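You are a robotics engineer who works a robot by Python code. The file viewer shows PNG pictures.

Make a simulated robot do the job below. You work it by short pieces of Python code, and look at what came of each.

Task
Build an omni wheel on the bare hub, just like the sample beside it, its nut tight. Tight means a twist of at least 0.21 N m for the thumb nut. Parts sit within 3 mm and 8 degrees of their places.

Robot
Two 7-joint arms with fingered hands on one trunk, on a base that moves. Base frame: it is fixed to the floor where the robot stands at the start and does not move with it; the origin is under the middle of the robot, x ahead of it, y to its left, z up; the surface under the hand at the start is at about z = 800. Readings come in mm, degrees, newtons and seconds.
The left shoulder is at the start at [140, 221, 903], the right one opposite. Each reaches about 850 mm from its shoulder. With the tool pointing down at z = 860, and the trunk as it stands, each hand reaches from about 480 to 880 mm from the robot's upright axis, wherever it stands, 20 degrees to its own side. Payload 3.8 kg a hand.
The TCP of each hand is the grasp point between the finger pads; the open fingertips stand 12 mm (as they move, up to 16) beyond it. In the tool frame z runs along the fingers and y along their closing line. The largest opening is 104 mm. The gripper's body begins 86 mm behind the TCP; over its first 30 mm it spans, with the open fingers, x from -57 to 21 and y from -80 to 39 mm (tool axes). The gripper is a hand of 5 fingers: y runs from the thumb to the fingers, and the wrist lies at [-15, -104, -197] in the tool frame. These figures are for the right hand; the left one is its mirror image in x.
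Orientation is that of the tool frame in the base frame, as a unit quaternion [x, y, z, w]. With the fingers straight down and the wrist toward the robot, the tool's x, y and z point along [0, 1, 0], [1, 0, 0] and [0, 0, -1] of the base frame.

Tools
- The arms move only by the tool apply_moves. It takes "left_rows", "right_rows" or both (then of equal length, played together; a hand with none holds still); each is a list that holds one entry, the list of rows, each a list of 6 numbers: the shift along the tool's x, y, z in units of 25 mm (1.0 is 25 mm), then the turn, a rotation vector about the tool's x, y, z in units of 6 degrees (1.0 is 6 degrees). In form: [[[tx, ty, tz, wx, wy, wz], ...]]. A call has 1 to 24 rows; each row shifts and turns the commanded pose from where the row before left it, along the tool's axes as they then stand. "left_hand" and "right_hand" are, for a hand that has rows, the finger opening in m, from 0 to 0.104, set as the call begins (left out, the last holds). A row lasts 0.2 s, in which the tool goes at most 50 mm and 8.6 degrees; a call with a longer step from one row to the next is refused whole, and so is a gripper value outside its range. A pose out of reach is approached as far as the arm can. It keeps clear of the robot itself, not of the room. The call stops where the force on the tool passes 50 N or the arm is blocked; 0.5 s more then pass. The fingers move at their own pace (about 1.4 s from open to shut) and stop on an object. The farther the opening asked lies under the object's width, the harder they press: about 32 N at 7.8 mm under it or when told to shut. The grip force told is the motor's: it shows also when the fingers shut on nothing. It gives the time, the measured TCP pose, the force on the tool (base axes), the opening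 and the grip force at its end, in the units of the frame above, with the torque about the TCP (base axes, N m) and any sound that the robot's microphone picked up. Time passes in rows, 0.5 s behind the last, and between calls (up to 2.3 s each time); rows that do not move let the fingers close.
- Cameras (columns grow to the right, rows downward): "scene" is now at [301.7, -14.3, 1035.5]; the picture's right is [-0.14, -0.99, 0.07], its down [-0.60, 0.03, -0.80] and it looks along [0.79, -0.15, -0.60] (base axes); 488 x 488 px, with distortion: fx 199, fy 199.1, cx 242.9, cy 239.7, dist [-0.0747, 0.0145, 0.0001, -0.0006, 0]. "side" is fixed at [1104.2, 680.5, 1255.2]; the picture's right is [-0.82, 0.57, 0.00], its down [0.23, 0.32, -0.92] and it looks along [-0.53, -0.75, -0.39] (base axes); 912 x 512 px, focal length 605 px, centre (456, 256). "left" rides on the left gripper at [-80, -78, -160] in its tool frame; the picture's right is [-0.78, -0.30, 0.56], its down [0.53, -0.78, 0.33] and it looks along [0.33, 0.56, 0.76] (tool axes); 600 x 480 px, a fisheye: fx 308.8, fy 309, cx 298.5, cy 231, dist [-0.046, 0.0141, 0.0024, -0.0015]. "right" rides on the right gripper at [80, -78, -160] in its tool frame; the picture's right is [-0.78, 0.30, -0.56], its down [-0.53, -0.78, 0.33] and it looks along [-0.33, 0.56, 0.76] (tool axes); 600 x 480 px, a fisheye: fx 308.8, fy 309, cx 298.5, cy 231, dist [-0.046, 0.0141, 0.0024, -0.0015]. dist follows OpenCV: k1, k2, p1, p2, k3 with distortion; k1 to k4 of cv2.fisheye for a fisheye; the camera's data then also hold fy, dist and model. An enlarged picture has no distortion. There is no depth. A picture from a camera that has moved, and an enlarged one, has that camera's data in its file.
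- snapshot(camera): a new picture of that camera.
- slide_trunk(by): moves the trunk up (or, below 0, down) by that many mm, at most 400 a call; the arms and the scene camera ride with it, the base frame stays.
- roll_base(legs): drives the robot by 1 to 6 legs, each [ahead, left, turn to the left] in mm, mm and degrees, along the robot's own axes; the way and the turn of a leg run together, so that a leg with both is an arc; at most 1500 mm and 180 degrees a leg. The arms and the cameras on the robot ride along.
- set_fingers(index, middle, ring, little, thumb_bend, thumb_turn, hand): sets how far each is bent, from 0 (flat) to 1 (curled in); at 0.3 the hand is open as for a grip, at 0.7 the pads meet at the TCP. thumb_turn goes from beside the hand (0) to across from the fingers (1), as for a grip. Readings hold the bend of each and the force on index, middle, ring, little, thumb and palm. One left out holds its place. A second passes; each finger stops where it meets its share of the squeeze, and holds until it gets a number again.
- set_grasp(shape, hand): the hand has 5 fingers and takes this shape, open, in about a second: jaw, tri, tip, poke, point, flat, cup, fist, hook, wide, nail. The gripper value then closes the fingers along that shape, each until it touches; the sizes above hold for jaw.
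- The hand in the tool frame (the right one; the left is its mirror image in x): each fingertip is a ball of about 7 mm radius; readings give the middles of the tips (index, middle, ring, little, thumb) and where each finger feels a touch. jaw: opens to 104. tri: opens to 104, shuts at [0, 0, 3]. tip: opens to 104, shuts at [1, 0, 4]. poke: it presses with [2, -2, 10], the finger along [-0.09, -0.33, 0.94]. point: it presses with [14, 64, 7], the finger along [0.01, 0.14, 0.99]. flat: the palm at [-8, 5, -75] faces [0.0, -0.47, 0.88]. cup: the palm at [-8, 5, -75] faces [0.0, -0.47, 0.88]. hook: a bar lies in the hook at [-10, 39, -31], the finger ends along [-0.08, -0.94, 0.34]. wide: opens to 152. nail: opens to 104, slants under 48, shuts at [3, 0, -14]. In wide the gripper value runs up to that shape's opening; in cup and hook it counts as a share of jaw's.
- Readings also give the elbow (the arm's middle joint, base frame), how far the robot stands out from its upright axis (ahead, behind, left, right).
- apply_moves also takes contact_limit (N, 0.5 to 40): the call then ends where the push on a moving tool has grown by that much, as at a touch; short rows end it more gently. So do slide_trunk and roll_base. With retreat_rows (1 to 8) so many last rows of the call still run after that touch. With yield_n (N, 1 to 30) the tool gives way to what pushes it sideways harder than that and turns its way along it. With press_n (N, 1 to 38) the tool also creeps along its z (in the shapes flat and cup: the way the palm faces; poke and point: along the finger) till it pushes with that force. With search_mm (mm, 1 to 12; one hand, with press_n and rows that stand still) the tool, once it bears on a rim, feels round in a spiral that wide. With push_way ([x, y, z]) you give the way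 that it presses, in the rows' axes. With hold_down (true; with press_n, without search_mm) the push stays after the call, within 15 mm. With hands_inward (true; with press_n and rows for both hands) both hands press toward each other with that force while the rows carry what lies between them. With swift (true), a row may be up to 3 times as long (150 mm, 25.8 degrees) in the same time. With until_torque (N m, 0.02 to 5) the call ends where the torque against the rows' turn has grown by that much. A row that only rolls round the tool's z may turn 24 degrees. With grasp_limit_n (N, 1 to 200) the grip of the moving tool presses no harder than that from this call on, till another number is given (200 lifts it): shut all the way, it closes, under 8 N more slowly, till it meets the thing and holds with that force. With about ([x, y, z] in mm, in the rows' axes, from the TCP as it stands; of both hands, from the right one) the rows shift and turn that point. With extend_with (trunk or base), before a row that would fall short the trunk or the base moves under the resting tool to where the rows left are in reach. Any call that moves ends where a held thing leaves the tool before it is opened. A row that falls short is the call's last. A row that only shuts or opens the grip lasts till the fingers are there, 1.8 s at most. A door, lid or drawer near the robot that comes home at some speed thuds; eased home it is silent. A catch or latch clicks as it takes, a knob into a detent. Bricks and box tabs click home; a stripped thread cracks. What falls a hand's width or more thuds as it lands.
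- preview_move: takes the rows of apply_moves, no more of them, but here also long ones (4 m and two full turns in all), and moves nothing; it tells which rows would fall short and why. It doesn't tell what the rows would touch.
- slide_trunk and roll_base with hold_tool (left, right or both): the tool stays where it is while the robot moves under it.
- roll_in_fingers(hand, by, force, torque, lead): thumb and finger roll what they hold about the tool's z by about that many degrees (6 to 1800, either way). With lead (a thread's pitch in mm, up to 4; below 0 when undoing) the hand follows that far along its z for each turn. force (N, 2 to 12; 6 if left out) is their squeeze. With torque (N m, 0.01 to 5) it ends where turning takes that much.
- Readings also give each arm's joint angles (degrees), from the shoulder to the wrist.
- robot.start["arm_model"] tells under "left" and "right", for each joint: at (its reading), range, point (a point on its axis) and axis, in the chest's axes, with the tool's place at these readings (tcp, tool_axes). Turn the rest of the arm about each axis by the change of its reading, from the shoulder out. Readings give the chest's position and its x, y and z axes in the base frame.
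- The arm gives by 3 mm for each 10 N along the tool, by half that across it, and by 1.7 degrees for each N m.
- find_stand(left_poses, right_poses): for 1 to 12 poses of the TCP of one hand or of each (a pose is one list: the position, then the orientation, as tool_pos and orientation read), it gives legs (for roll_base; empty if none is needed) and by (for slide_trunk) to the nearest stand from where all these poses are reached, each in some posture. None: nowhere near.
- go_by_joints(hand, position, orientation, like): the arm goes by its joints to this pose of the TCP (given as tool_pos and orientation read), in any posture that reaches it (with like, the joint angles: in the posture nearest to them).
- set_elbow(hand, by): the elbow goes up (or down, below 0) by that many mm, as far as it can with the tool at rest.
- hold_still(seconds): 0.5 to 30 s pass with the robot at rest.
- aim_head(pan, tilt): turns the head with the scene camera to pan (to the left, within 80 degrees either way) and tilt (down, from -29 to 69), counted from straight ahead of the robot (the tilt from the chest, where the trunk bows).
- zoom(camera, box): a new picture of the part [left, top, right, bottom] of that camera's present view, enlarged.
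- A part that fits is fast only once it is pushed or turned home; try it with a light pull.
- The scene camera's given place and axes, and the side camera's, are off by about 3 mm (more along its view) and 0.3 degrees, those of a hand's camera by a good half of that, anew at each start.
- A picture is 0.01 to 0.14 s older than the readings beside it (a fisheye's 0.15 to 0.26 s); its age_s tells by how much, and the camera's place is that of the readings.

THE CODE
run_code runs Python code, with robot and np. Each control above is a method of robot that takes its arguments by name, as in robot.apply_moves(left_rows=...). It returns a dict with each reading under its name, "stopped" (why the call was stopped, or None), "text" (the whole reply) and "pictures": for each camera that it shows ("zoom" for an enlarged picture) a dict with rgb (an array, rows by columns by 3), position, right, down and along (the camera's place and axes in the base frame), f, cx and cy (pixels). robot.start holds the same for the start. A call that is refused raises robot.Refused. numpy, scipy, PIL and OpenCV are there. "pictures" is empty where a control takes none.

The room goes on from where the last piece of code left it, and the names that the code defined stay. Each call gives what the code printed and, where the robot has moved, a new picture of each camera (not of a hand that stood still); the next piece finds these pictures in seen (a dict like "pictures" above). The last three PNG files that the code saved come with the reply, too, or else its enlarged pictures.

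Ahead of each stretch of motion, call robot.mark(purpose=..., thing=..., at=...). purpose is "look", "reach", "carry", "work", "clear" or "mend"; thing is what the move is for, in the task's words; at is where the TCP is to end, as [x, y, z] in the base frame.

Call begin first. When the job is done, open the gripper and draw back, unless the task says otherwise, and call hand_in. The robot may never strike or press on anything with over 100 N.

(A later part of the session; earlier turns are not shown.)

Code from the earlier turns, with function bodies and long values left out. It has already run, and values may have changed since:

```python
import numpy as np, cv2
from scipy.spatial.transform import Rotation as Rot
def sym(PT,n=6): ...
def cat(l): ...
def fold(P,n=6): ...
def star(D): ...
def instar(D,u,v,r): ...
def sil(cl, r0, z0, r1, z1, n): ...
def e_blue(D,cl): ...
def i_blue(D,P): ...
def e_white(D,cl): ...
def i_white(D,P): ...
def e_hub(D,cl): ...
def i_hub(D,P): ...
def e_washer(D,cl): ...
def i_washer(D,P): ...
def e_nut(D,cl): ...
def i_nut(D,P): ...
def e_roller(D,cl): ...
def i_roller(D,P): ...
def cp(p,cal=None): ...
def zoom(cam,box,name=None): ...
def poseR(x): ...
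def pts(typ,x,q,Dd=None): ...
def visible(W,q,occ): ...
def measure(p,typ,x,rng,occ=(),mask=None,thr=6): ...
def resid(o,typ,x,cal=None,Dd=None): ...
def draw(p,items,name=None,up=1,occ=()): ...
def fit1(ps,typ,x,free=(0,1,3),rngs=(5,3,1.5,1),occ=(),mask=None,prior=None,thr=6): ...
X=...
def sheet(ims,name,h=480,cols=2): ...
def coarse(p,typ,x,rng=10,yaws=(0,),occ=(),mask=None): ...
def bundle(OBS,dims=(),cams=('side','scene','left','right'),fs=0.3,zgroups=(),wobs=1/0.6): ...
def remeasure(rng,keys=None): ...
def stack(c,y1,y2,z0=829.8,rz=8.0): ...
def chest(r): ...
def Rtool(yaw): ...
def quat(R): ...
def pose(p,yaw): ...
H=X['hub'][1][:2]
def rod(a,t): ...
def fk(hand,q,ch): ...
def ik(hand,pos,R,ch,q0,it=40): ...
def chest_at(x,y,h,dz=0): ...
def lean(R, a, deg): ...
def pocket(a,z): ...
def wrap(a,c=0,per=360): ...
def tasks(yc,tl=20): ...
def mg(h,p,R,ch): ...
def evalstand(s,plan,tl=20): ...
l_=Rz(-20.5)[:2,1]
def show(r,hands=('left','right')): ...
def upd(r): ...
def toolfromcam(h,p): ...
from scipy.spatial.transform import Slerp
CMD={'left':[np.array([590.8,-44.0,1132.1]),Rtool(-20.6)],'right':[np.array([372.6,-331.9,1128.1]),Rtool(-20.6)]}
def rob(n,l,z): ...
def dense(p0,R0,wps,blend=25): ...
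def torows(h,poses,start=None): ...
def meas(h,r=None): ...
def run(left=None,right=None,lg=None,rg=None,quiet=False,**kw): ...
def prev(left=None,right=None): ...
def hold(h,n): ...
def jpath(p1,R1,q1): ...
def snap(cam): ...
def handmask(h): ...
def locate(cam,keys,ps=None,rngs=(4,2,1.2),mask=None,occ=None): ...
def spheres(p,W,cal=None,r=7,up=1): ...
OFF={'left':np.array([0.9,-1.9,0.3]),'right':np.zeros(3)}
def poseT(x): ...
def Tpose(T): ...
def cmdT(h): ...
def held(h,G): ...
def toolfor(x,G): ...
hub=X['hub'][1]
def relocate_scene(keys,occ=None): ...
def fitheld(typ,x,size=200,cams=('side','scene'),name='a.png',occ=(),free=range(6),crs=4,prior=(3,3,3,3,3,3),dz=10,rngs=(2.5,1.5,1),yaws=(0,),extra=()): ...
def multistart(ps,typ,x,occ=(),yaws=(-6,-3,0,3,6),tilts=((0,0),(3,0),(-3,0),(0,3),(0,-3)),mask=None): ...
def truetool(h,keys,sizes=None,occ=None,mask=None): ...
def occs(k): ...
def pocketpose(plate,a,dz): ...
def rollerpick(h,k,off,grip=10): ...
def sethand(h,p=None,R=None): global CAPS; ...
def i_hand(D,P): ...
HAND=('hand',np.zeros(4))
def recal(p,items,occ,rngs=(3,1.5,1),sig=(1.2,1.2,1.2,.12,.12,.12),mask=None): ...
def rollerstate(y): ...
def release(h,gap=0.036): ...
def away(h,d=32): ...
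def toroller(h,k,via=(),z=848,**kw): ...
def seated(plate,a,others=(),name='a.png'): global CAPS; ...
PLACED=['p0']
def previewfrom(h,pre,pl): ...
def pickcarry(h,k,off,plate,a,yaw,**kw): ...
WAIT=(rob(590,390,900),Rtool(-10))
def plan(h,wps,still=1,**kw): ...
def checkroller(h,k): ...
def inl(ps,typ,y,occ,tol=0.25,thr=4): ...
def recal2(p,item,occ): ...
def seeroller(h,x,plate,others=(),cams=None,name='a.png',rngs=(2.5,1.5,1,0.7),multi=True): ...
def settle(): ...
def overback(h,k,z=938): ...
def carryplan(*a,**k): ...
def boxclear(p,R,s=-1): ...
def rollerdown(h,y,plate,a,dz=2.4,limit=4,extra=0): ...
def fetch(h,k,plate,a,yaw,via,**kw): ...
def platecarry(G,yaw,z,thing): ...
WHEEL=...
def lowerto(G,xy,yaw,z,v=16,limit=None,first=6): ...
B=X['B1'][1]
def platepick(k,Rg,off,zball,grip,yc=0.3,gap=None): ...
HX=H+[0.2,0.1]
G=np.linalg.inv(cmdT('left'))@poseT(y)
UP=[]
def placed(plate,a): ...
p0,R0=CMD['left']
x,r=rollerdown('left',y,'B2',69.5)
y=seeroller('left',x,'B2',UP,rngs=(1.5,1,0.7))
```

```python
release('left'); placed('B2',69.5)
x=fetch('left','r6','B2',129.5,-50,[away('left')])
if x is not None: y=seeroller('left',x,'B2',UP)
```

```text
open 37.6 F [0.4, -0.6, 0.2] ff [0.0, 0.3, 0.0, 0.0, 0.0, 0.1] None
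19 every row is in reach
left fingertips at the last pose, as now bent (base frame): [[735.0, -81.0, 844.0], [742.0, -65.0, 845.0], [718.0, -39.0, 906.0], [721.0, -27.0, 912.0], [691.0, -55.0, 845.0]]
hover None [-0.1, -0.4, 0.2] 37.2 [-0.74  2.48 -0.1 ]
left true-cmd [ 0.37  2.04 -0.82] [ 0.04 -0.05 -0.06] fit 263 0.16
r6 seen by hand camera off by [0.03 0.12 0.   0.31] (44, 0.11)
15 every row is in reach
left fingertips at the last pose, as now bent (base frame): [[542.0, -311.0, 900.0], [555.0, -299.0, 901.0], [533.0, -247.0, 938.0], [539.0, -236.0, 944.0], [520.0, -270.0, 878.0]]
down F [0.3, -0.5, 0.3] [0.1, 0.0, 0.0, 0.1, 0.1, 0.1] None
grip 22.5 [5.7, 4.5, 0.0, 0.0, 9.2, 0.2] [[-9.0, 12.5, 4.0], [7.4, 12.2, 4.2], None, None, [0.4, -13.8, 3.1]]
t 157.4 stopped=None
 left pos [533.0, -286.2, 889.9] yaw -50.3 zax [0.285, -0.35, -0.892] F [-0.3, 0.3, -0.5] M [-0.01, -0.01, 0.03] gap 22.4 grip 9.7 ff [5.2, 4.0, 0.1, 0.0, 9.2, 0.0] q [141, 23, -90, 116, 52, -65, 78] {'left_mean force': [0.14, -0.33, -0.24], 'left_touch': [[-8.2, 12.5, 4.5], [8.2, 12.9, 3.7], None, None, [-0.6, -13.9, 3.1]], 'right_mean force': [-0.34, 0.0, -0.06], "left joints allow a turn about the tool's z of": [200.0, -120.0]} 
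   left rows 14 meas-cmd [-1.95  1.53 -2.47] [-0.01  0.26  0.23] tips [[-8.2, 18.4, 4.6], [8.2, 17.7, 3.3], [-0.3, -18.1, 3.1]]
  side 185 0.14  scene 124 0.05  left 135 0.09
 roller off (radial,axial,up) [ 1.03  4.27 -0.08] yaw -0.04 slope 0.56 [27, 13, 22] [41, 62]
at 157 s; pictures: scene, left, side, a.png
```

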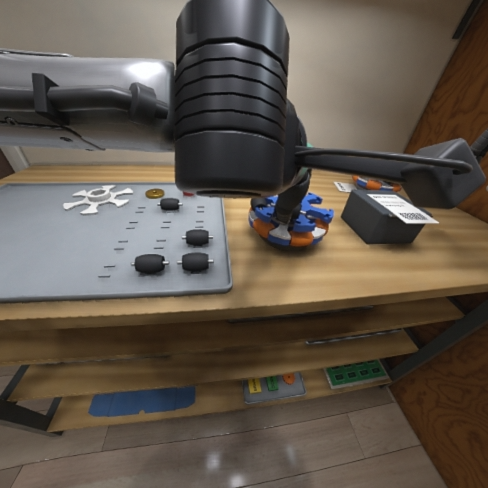

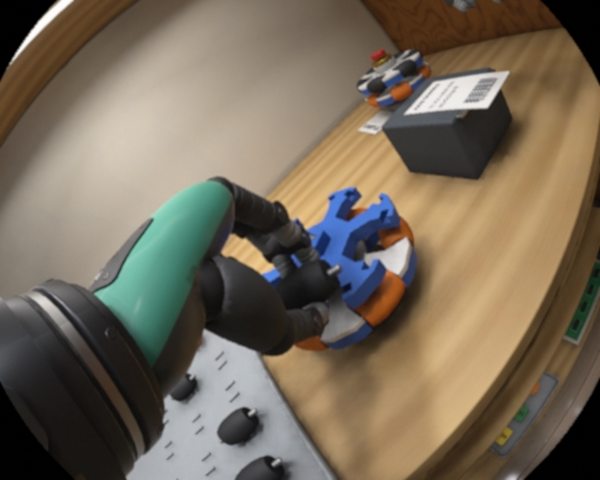

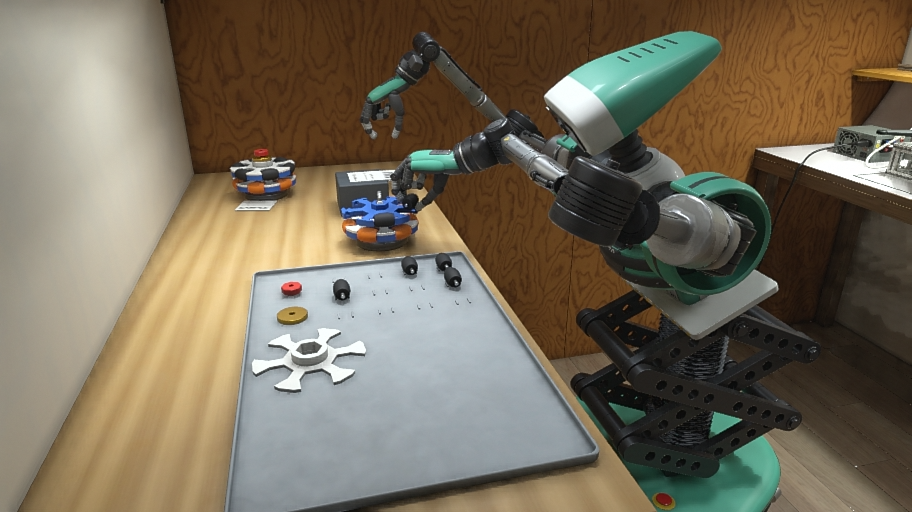

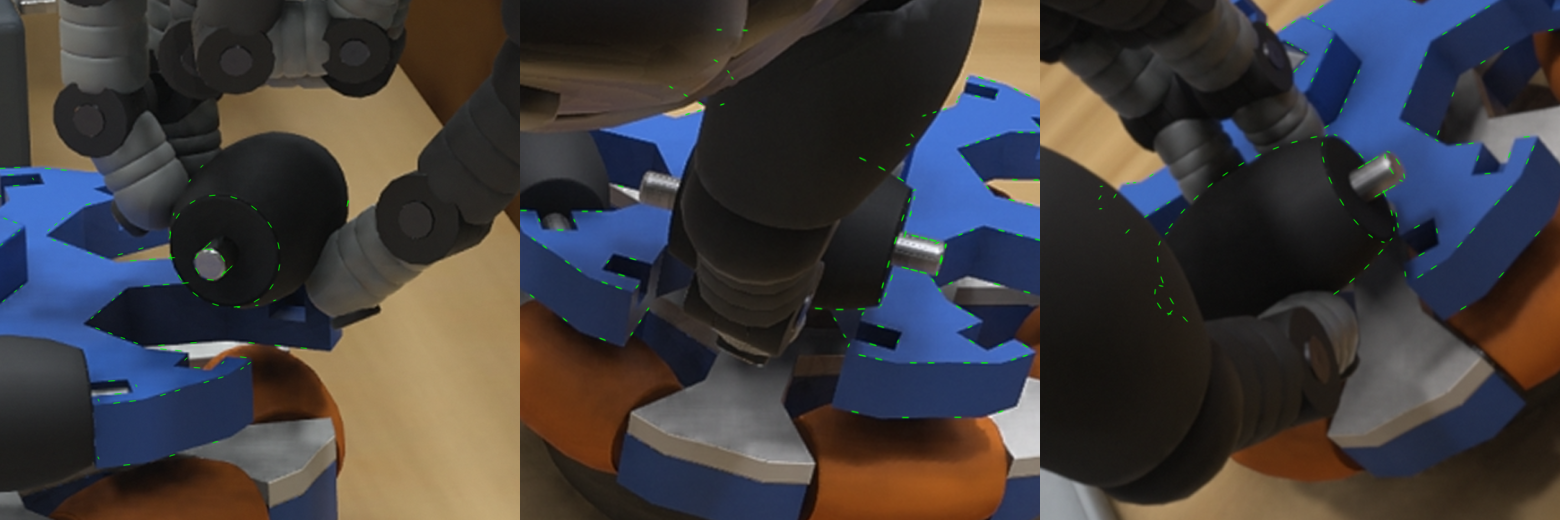

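```python
x,r=rollerdown('left',y,'B2',129.5,dz=17)
y=seeroller('left',x,'B2',UP,name='b.png')
if np.linalg.norm((y-x)[:2])<1.8:
    x,r=rollerdown('left',y,'B2',129.5)
    y=seeroller('left',x,'B2',UP,rngs=(1.5,1,0.7))
```

```text
down: stopped None F [-0.7, -0.1, 0.1] ff [5.2, 3.9, 0.0, 0.1, 9.2, 0.1] meas-cmd [-1.39 -0.17  0.64]
  side 175 0.14  scene 123 0.04  left 140 0.11
 roller off (radial,axial,up) [-0.34 -1.08  0.49] yaw -0.20 slope 0.03 [28, 13, 22] [63, 63, 63]
down: stopped None F [0.5, -0.9, -0.9] ff [5.1, 4.3, 0.0, 0.0, 9.1, 0.1] meas-cmd [-1.54  0.05 -0.07]
  side 164 0.1  scene 73 0.04  left 148 0.11
 roller off (radial,axial,up) [0.15 0.7  1.27] yaw -1.06 slope 1.95 [16, 3, 14] [31, 33, 26]
at 160 s; pictures: scene, left, side, b.png, a.png
```

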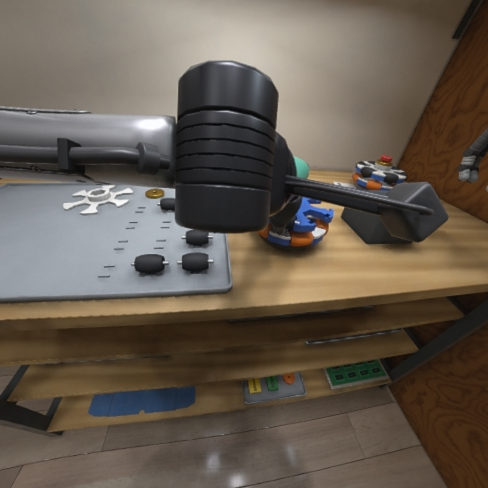

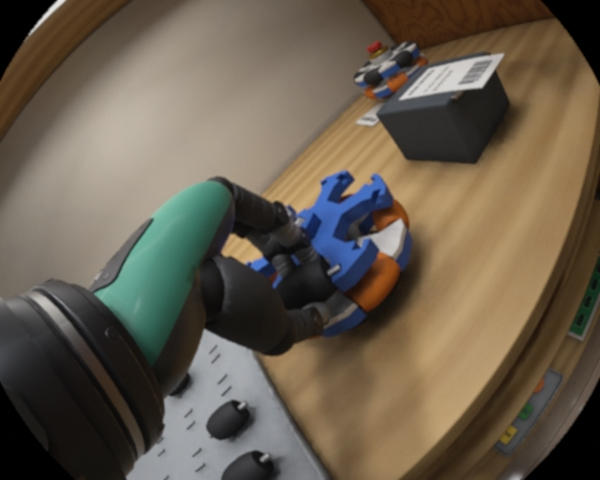

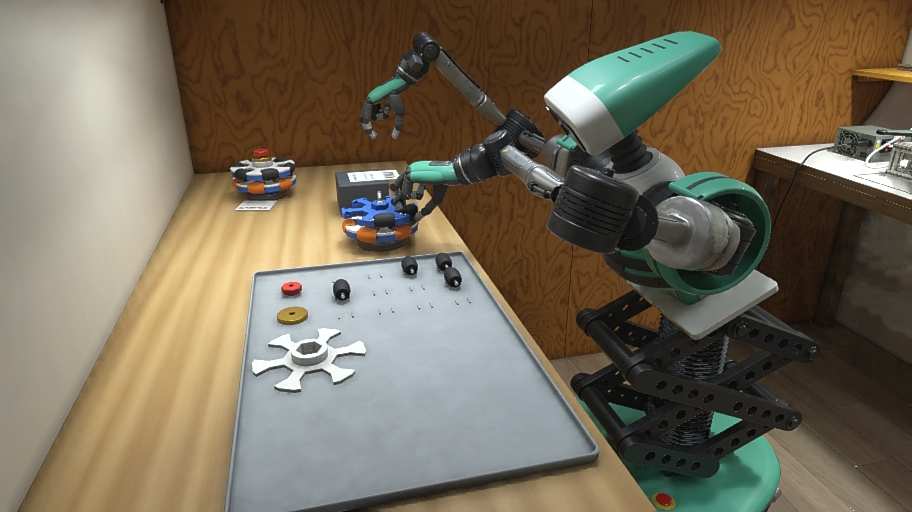

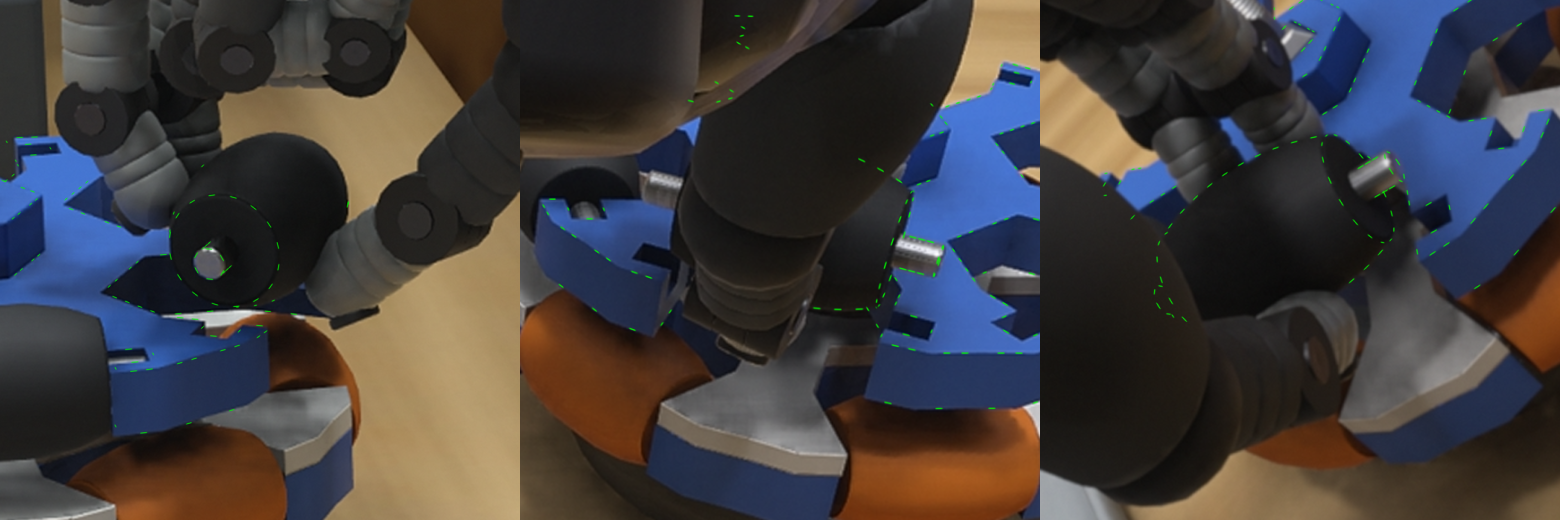

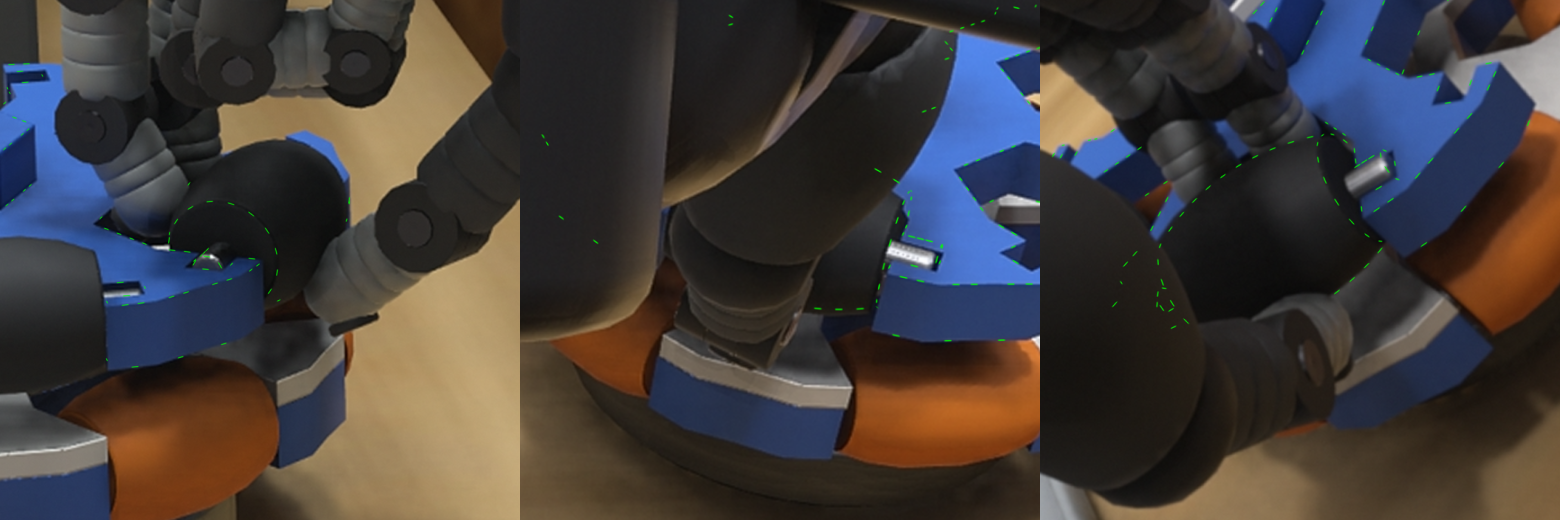

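```python
release('left'); placed('B2',129.5)
OFF['right']=np.array([0.3,-0.3,-0.4])
pl=plan('left',[away('left'),(rob(570,20,925),Rtool(-25),50),WAIT],v=44,v0=10,still=0)
pr=hold('right',4)+toroller('right','r10',[(rob(620,-157,955),Rtool(-25),60)],still=2)
n=max(len(pl),len(pr)); a_=pl+[pl[-1]]*(n-len(pl)); print(n,[round((a[0]-b[0])[:2]@l_) for a,b in zip(a_,pr)])
rr=prev(pl[::2]+[pl[-1]],pr[::2]+[pr[-1]])
robot.mark(purpose='reach',thing='black roller',at=X['r10'][1][:3].round().tolist())
if 'every row' in rr['text']:
    r=run(left=pl,right=pr,lg=0.060)
    x=fetch('right','r10','B2',9.5,9,None)
    if x is not None: y=seeroller('right',x,'B2',UP)
```

```text
open 34.7 F [-0.1, 0.2, -0.3] ff [0.1, 0.1, 0.0, 0.1, 0.1, 0.0] None
24 [349, 363, 391, 419, 432, 437, 442, 447, 453, 458, 464, 469, 475, 474, 465, 446, 412, 377, 342, 315, 311, 311, 311, 311]
13 every row is in reach
left fingertips at the last pose, as now bent (base frame): [[764.0, 174.0, 896.0], [767.0, 192.0, 896.0], [737.0, 213.0, 957.0], [738.0, 224.0, 962.0], [715.0, 193.0, 897.0]]
right fingertips at the last pose, as now bent (base frame): [[777.0, -149.0, 844.0], [771.0, -166.0, 844.0], [735.0, -169.0, 903.0], [730.0, -180.0, 910.0], [726.0, -139.0, 845.0]]
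t 166.9 stopped=None
 left pos [742.0, 188.6, 899.7] yaw -10.1 zax [0.001, -0.002, -1.0] F [-0.1, -0.4, -0.5] M [0.01, -0.03, -0.03] gap 58.8 grip 0.1 ff [0.0, 0.0, 0.0, 0.0, 0.1, 0.0] q [143, 79, -86, 105, 80, -87, 35]
 right pos [751.4, -147.4, 846.2] yaw -20.4 zax [0.0, 0.0, -1.0] F [0.2, -0.5, -0.2] M [-0.01, 0.0, 0.01] gap 37.0 grip 0.0 ff [0.1, 0.0, 0.0, 0.0, 0.0, 0.0] q [125, 0, -75, 59, 58, -87, 56] {'left_mean force': [0.09, -0.08, -0.18], 'right_mean force': [-0.1, -0.21, -0.25], "left joints allow a turn about the tool's z of": [110.0, -90.0], "right joints allow a turn about the tool's z of": [40.0, -80.0]} 
   left rows 24 meas-cmd [ 0.11  2.42 -0.3 ] [-0.09 -0.07 -0.07] tips [[-8.4, 37.6, 3.6], [8.3, 36.6, 3.6], [0.5, -38.5, 3.2]]
   right rows 24 meas-cmd [ 1.45  1.05 -1.8 ] [0.   0.   0.14] tips [[9.1, 24.5, 4.1], [-9.2, 24.6, 3.6], [-0.1, -25.6, 2.4]]
right true-cmd [-0.47  0.26 -1.46] [-0.13 -0.09  0.05] fit 465 0.11
r10 seen by hand camera off by [-0.04 -0.08  0.   -0.21] (48, 0.11)
14 every row is in reach
right fingertips at the last pose, as now bent (base frame): [[658.0, -312.0, 878.0], [660.0, -330.0, 878.0], [661.0, -346.0, 945.0], [665.0, -357.0, 952.0], [615.0, -328.0, 902.0]]
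down F [-0.5, -0.4, 0.4] [0.1, 0.0, 0.0, 0.0, 0.0, 0.1] None
grip 23.4 [1.7, 2.8, 0.0, 0.0, 4.3, 0.0] [[7.6, 12.4, 3.9], [-7.4, 12.9, 4.2], None, None, [0.1, -14.2, 2.9]]
t 171.7 stopped=None
 right pos [639.0, -324.8, 891.5] yaw 9.5 zax [-0.447, -0.073, -0.892] F [-0.1, -0.1, -0.3] M [-0.01, -0.01, -0.03] gap 23.6 grip 10.5 ff [4.2, 5.7, 0.0, 0.0, 9.5, 0.1] q [128, 18, -66, 52, 80, -108, 4] {'left_mean force': [0.2, -0.05, 0.07], 'right_mean force': [0.17, -0.12, -0.8], 'right_touch': [[8.4, 13.0, 3.8], [-7.5, 13.4, 3.9], None, None, [-0.3, -14.1, 1.9]], "right joints allow a turn about the tool's z of": [90.0, -30.0]} 
   right rows 13 meas-cmd [ 0.3  -0.33 -1.38] [ 0.11 -0.06  0.11] tips [[7.4, 18.0, 4.1], [-8.7, 17.9, 4.0], [0.0, -18.5, 3.4]]
  side 171 0.11  scene 203 0.05  right 228 0.08
 roller off (radial,axial,up) [ 0.31 -0.37  0.33] yaw -0.36 slope 0.16 [32, 28, 30] [90, 90]
at 172 s; pictures: scene, right, left, side, a.png
```

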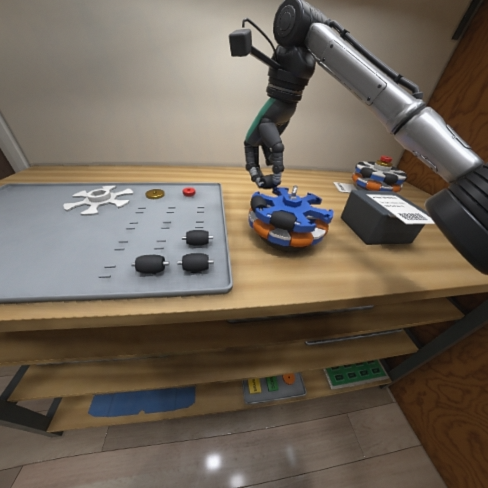

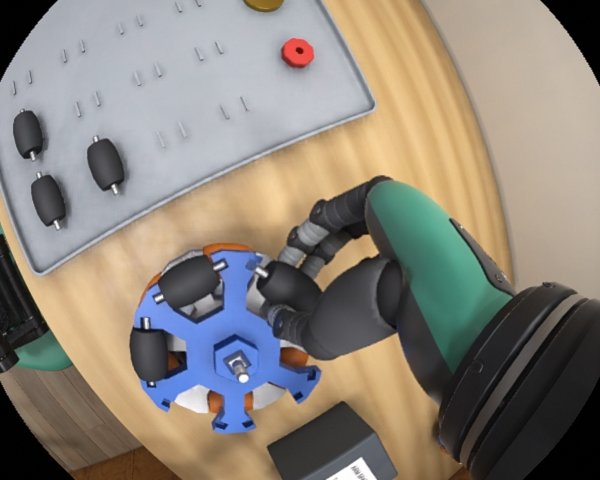

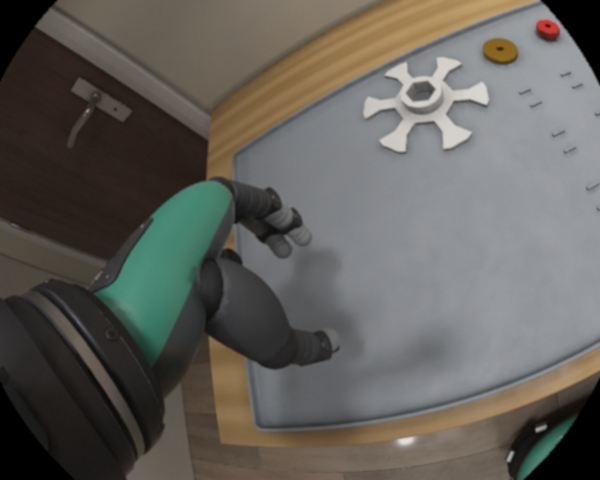

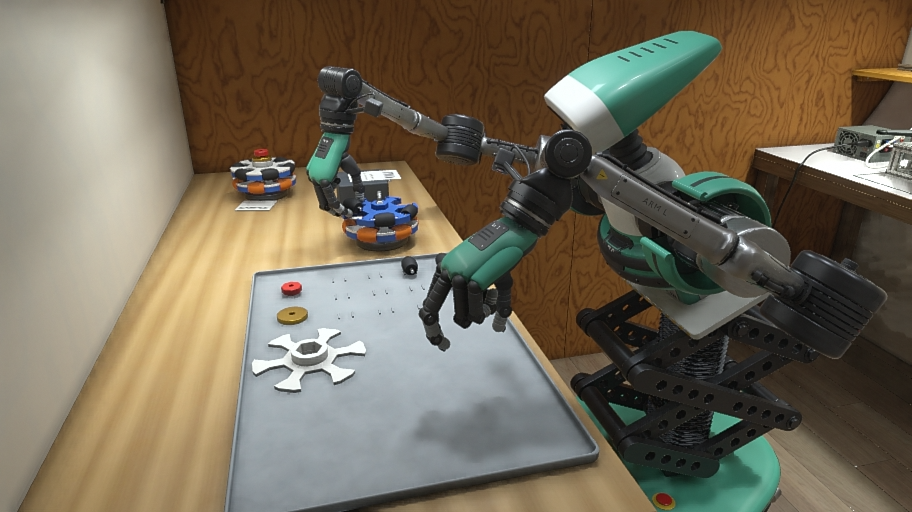

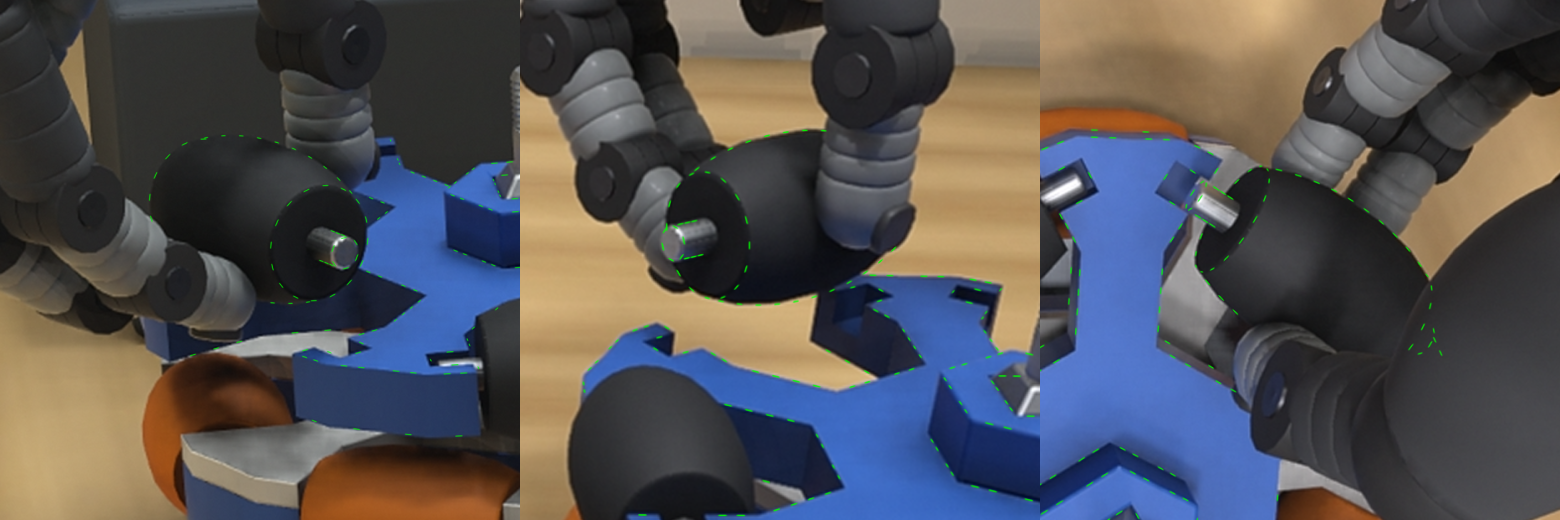

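```python
x,r=rollerdown('right',y,'B2',9.5)
y=seeroller('right',x,'B2',UP,rngs=(1.5,1,0.7))
```

```text
down: stopped None F [0.3, 0.3, 0.2] ff [4.1, 5.7, 0.1, 0.0, 9.6, 0.1] meas-cmd [0.57 1.04 0.84]
  side 179 0.07  scene 187 0.05  right 211 0.07
 roller off (radial,axial,up) [-0.16  0.46 -0.1 ] yaw -0.47 slope 0.32 [24, 14, 19] [57, 57]
at 173 s; pictures: scene, right, side, a.png
```

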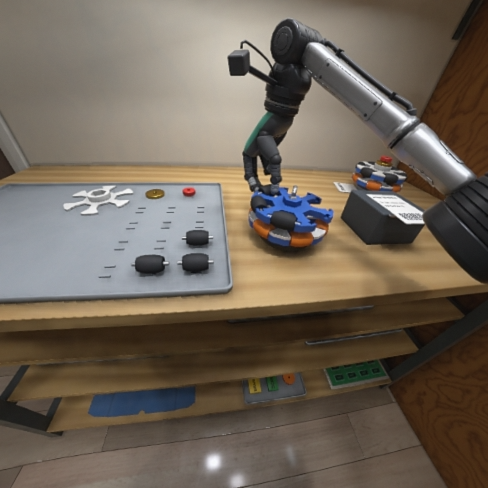

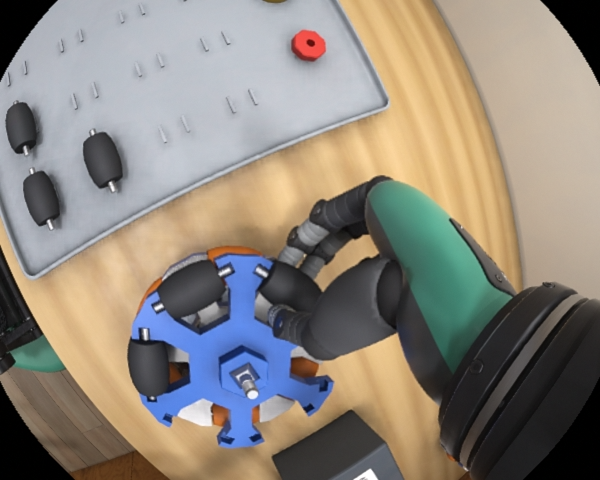

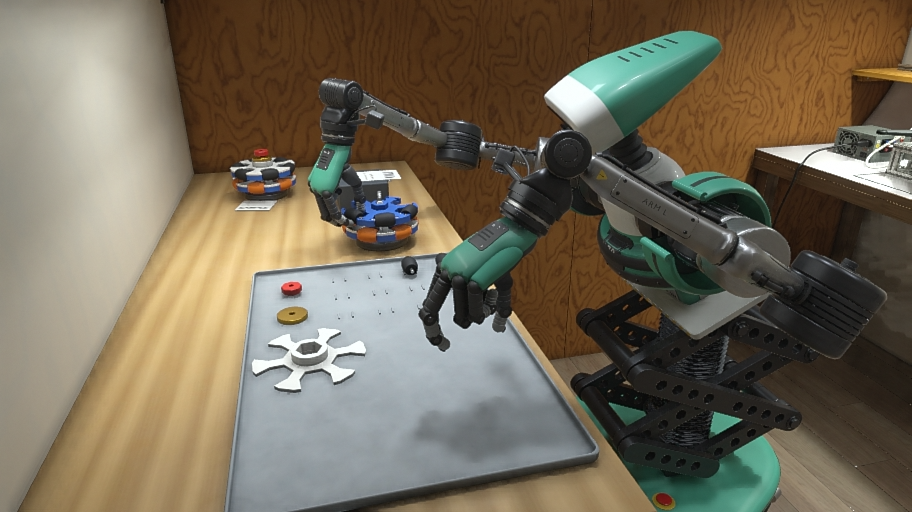

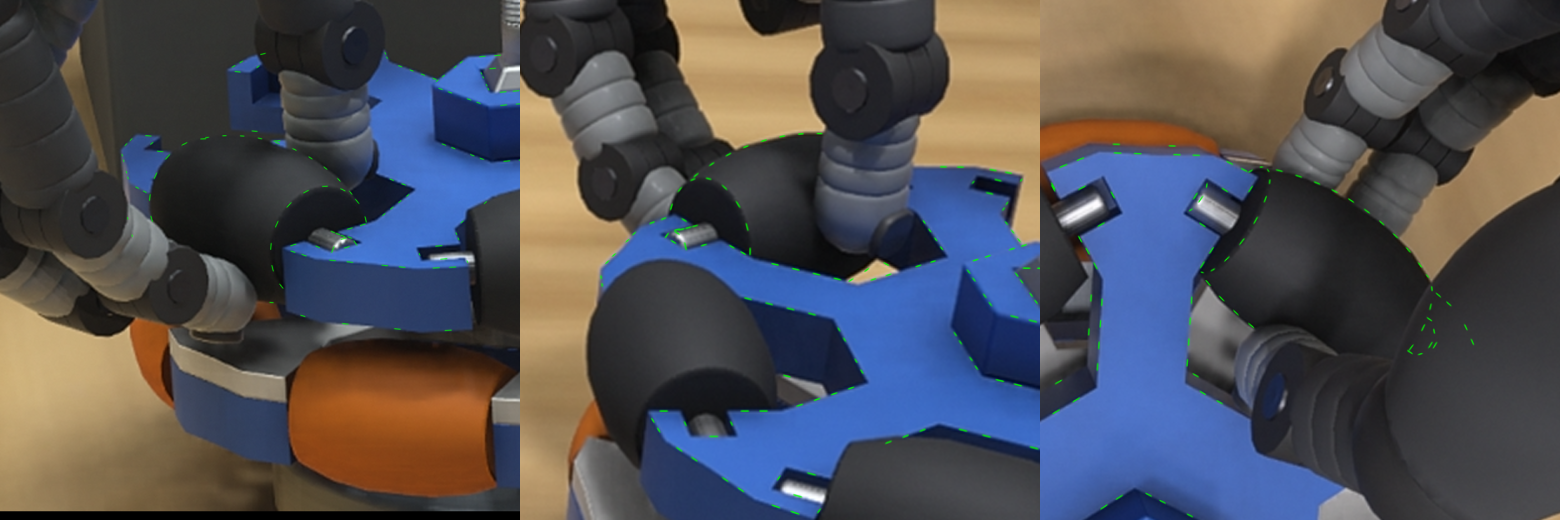

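```python
def overback(h,k,z=938):
    a_=away(h); t=X[k][1]; p0,R0=CMD[h]; mid=np.r_[(a_[0]+(t[:3]-a_[0])*0.62)[:2],z]; d=(t[:3]-a_[0])*[1,1,0]; d/=np.linalg.norm(d)
    return [a_,(np.r_[(a_[0]+d*6)[:2],z],R0,18),(mid,Slerp([0,1],Rot.from_matrix([R0,Rtool(t[3])]))(0.7).as_matrix(),35)]
release('right'); placed('B2',9.5)
x=fetch('right','r5','B2',-50.5,-50,overback('right','r5',925),over=0.5)
if x is not None: y=seeroller('right',x,'B2',UP)
```

```text
open 35.8 F [-0.2, -0.9, 0.1] ff [0.0, 0.1, 0.0, 0.1, 0.0, 0.1] None
12 every row is in reach
right fingertips at the last pose, as now bent (base frame): [[637.0, -167.0, 844.0], [632.0, -183.0, 844.0], [595.0, -187.0, 905.0], [591.0, -198.0, 911.0], [586.0, -157.0, 845.0]]
hover None [-0.6, 1.4, 0.0] 36.0 [-2.53  0.47  0.4 ]
right true-cmd [-2.55 -0.76 -0.88] [-0.14 -0.03  0.24] fit 548 0.12
r5 seen by hand camera off by [ 0.1  -0.16  0.    0.21] (47, 0.12)
15 every row is in reach
right fingertips at the last pose, as now bent (base frame): [[639.0, -394.0, 877.0], [626.0, -406.0, 877.0], [611.0, -414.0, 944.0], [604.0, -423.0, 951.0], [603.0, -365.0, 901.0]]
down F [-0.6, -0.1, 0.1] [0.0, 0.0, 0.0, 0.0, 0.0, 0.0] None
grip 20.4 [5.6, 2.5, 0.1, 0.0, 7.0, 0.0] [[9.2, 9.6, 4.1], [-8.5, 11.5, 4.2], None, None, [-0.3, -17.2, 3.1]]
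t 183.1 stopped=None
 right pos [618.7, -384.3, 893.4] yaw -50.5 zax [-0.286, 0.348, -0.893] F [-0.4, 0.5, -1.4] M [-0.06, -0.04, 0.0] gap 21.0 grip 10.3 ff [6.0, 3.8, 0.0, 0.0, 9.6, 0.1] q [134, 30, -79, 61, 84, -108, 60] {'left_mean force': [0.01, -0.03, -0.06], 'right_mean force': [-0.11, 0.05, -0.2], 'right_touch': [[7.2, 9.8, 4.0], [-8.6, 11.3, 3.5], None, None, [0.1, -16.7, 3.4]], "right joints allow a turn about the tool's z of": [40.0, -100.0]} 
   right rows 14 meas-cmd [ 0.28 -0.1   1.5 ] [-0.16 -0.18  0.12] tips [[8.9, 14.6, 3.8], [-8.1, 15.9, 3.2], [0.0, -22.3, 3.2]]
  side 202 0.06  scene 227 0.06  right 216 0.07
 roller off (radial,axial,up) [-1.03  0.99  1.66] yaw 1.74 slope -0.23 [33, 40, 20] [92, 93]
at 183 s; pictures: scene, right, side, a.png
```

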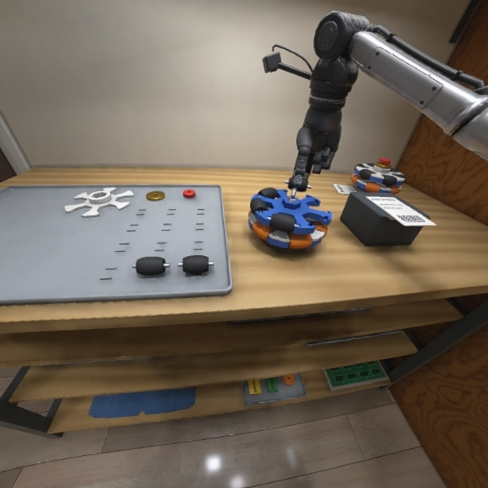

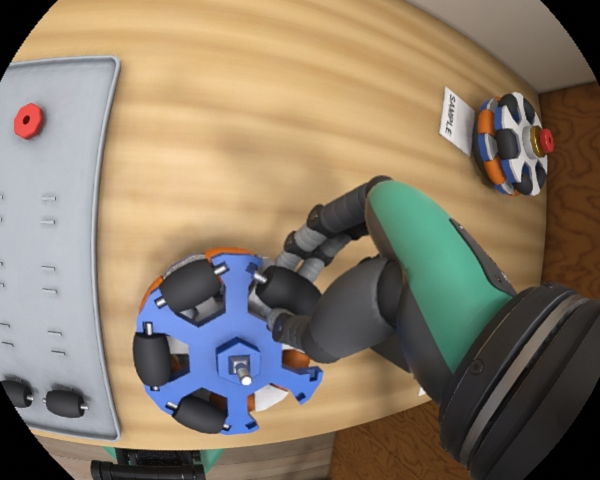

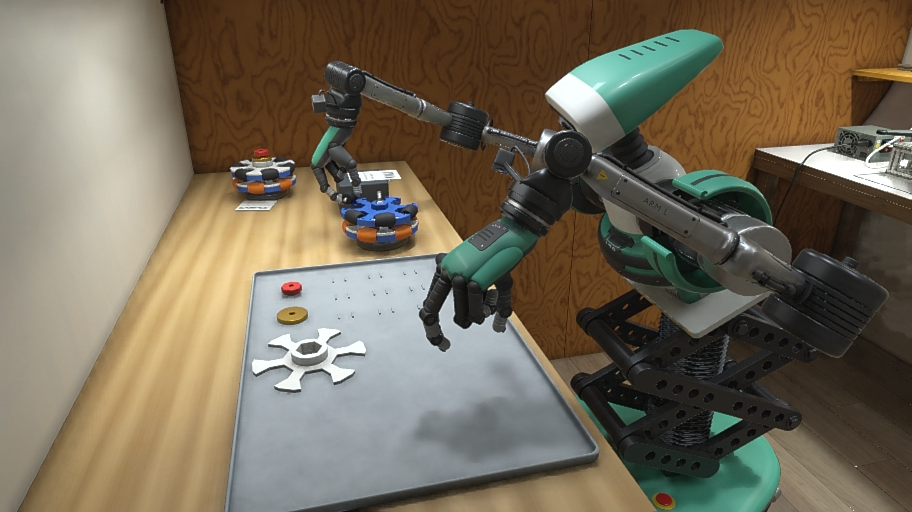

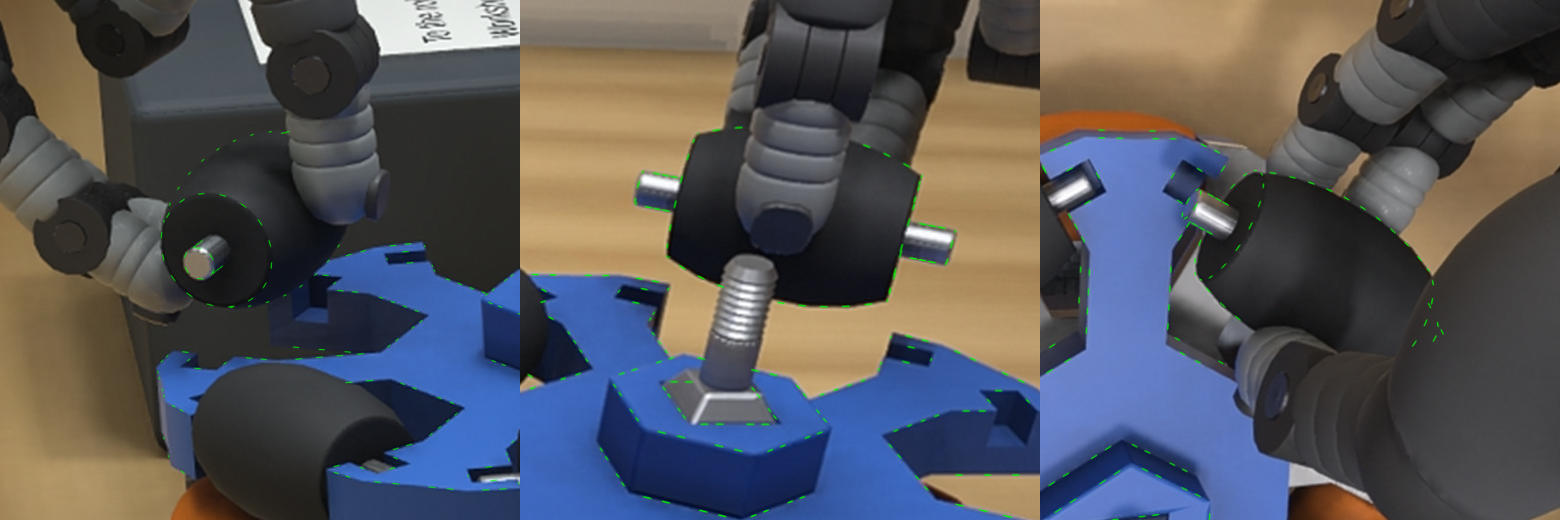

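```python
x,r=rollerdown('right',y,'B2',-50.5)
y=seeroller('right',x,'B2',UP,rngs=(1.5,1,0.7))
```

```text
down: stopped None F [-0.8, -0.2, -0.3] ff [5.8, 3.5, 0.0, 0.0, 9.5, 0.0] meas-cmd [-0.   -0.59 -0.24]
  side 191 0.05  scene 224 0.05  right 210 0.06
 roller off (radial,axial,up) [ 0.57 -0.24 -1.19] yaw 0.65 slope 0.80 [11, 13, 16] [40, 39]
at 185 s; pictures: scene, right, side, a.png
```

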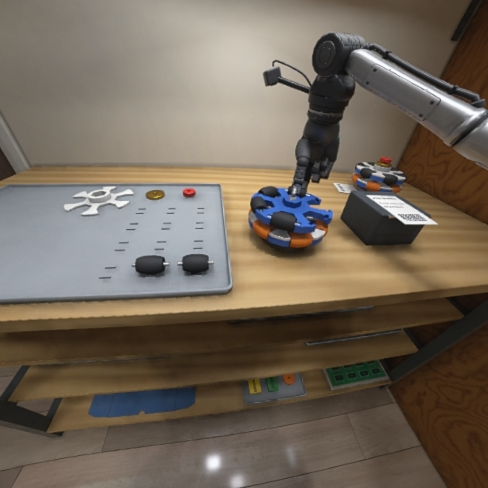

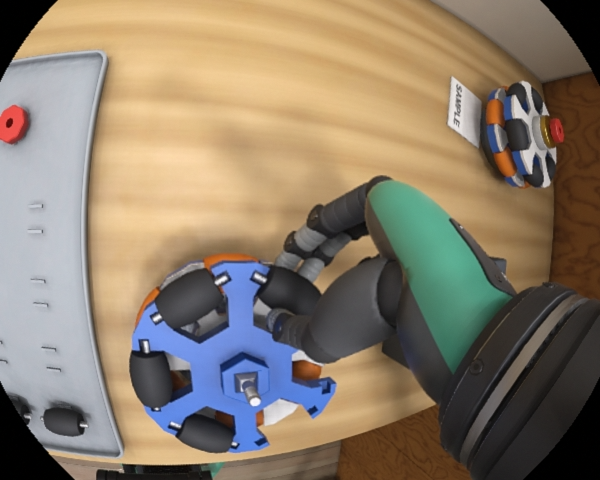

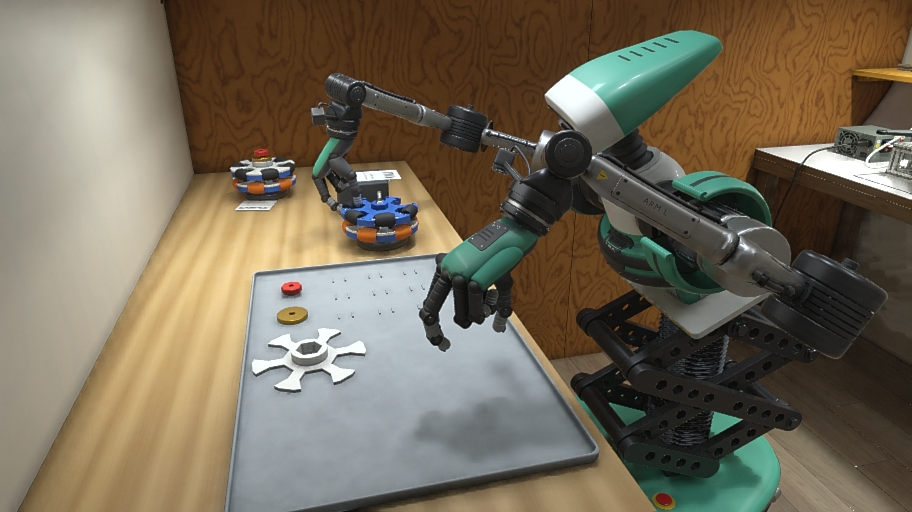

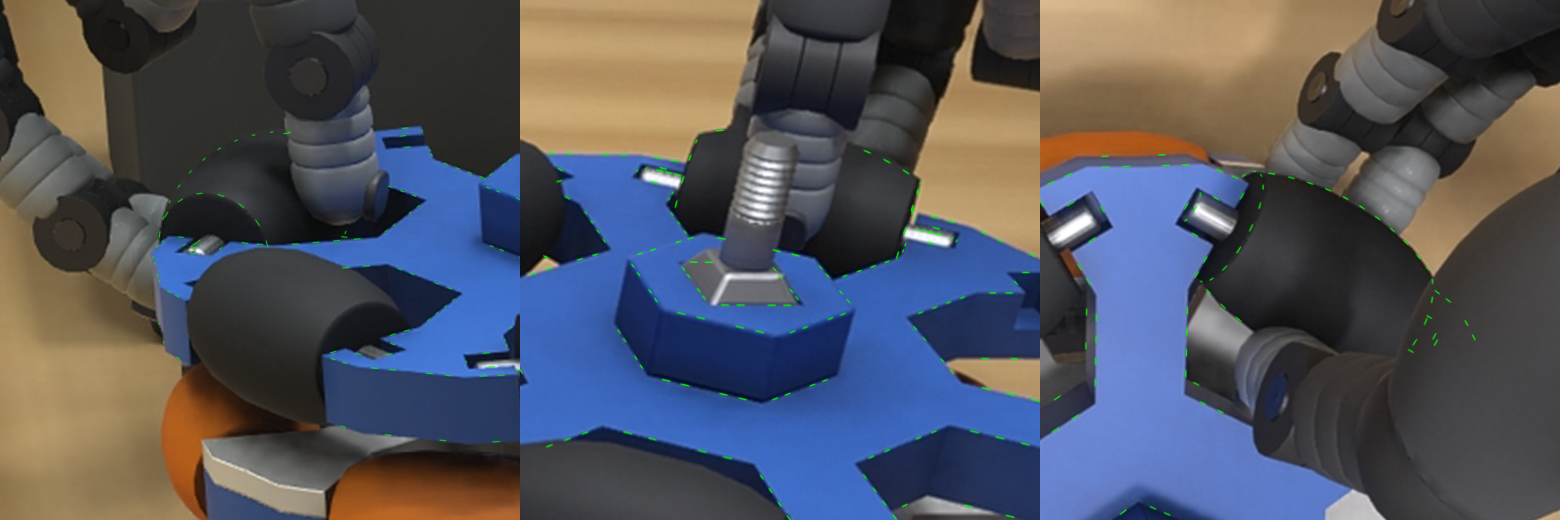

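```python
_pc=pickcarry
def pickcarry(h,k,off,*a,**kw): return _pc(h,k,np.r_[np.clip(0.6*off[:2],-1,1),off[2]],*a,**kw)
release('right',0.040); placed('B2',-50.5)
x=fetch('right','r2','B2',-110.5,69,overback('right','r2',940),over=0.5)
if x is not None: y=seeroller('right',x,'B2',UP); print(boxclear(CMD['right'][0]-[0,0,20],CMD['right'][1]))
```

```text
open 40.5 F [-0.4, 0.5, 0.9] ff [0.0, 0.1, 0.0, 0.1, 0.0, 0.0] None
14 every row is in reach
right fingertips at the last pose, as now bent (base frame): [[581.0, -145.0, 844.0], [575.0, -161.0, 844.0], [538.0, -165.0, 906.0], [533.0, -176.0, 912.0], [527.0, -135.0, 845.0]]
hover None [-0.7, 0.1, -0.1] 40.6 [-1.48 -0.46  0.8 ]
right true-cmd [ 0.13 -1.86  0.01] [-0.07 -0.03  0.06] fit 488 0.12
r2 seen by hand camera off by [ 0.1  -0.22  0.    0.37] (49, 0.13)
21 every row is in reach
right fingertips at the last pose, as now bent (base frame): [[554.0, -365.0, 902.0], [570.0, -371.0, 902.0], [566.0, -431.0, 939.0], [574.0, -438.0, 945.0], [545.0, -415.0, 878.0]]
down F [0.2, -0.3, 0.6] [0.1, 0.0, 0.0, 0.0, 0.0, 0.0] None
grip 25.2 [1.4, 2.4, 0.0, 0.0, 4.0, 0.0] [[6.7, 13.2, 4.0], [-7.7, 13.3, 4.1], None, None, [0.3, -14.1, 2.9]]
t 195.9 stopped=None
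 right pos [551.8, -394.4, 892.0] yaw 69.6 zax [0.161, 0.422, -0.892] F [0.3, 0.1, -0.6] M [0.0, -0.01, 0.01] gap 22.6 grip 9.5 ff [3.6, 5.4, 0.0, 0.0, 9.1, 0.0] q [110, 55, -56, 73, 137, -89, -62] {'left_mean force': [0.04, 0.04, 0.0], 'right_mean force': [-0.14, 0.29, -0.31], 'right_touch': [[7.8, 12.0, 4.3], [-8.5, 12.5, 3.5], None, None, [-1.1, -14.2, 3.0]], "right joints allow a turn about the tool's z of": [220.0, -40.0]} 
   right rows 20 meas-cmd [-0.96 -1.15 -1.05] [-0.22 -0.13  0.08] tips [[8.1, 16.3, 4.0], [-8.3, 17.4, 3.6], [-0.6, -19.9, 3.1]]
  side 202 0.05  scene 184 0.05  right 127 0.08
 roller off (radial,axial,up) [0.52 0.71 0.6 ] yaw -0.07 slope 0.24 [33, 28, 17] [78, 78]
[67, 55, 67, 89, 51, 52, 104]
at 196 s; pictures: scene, right, side, a.png
```

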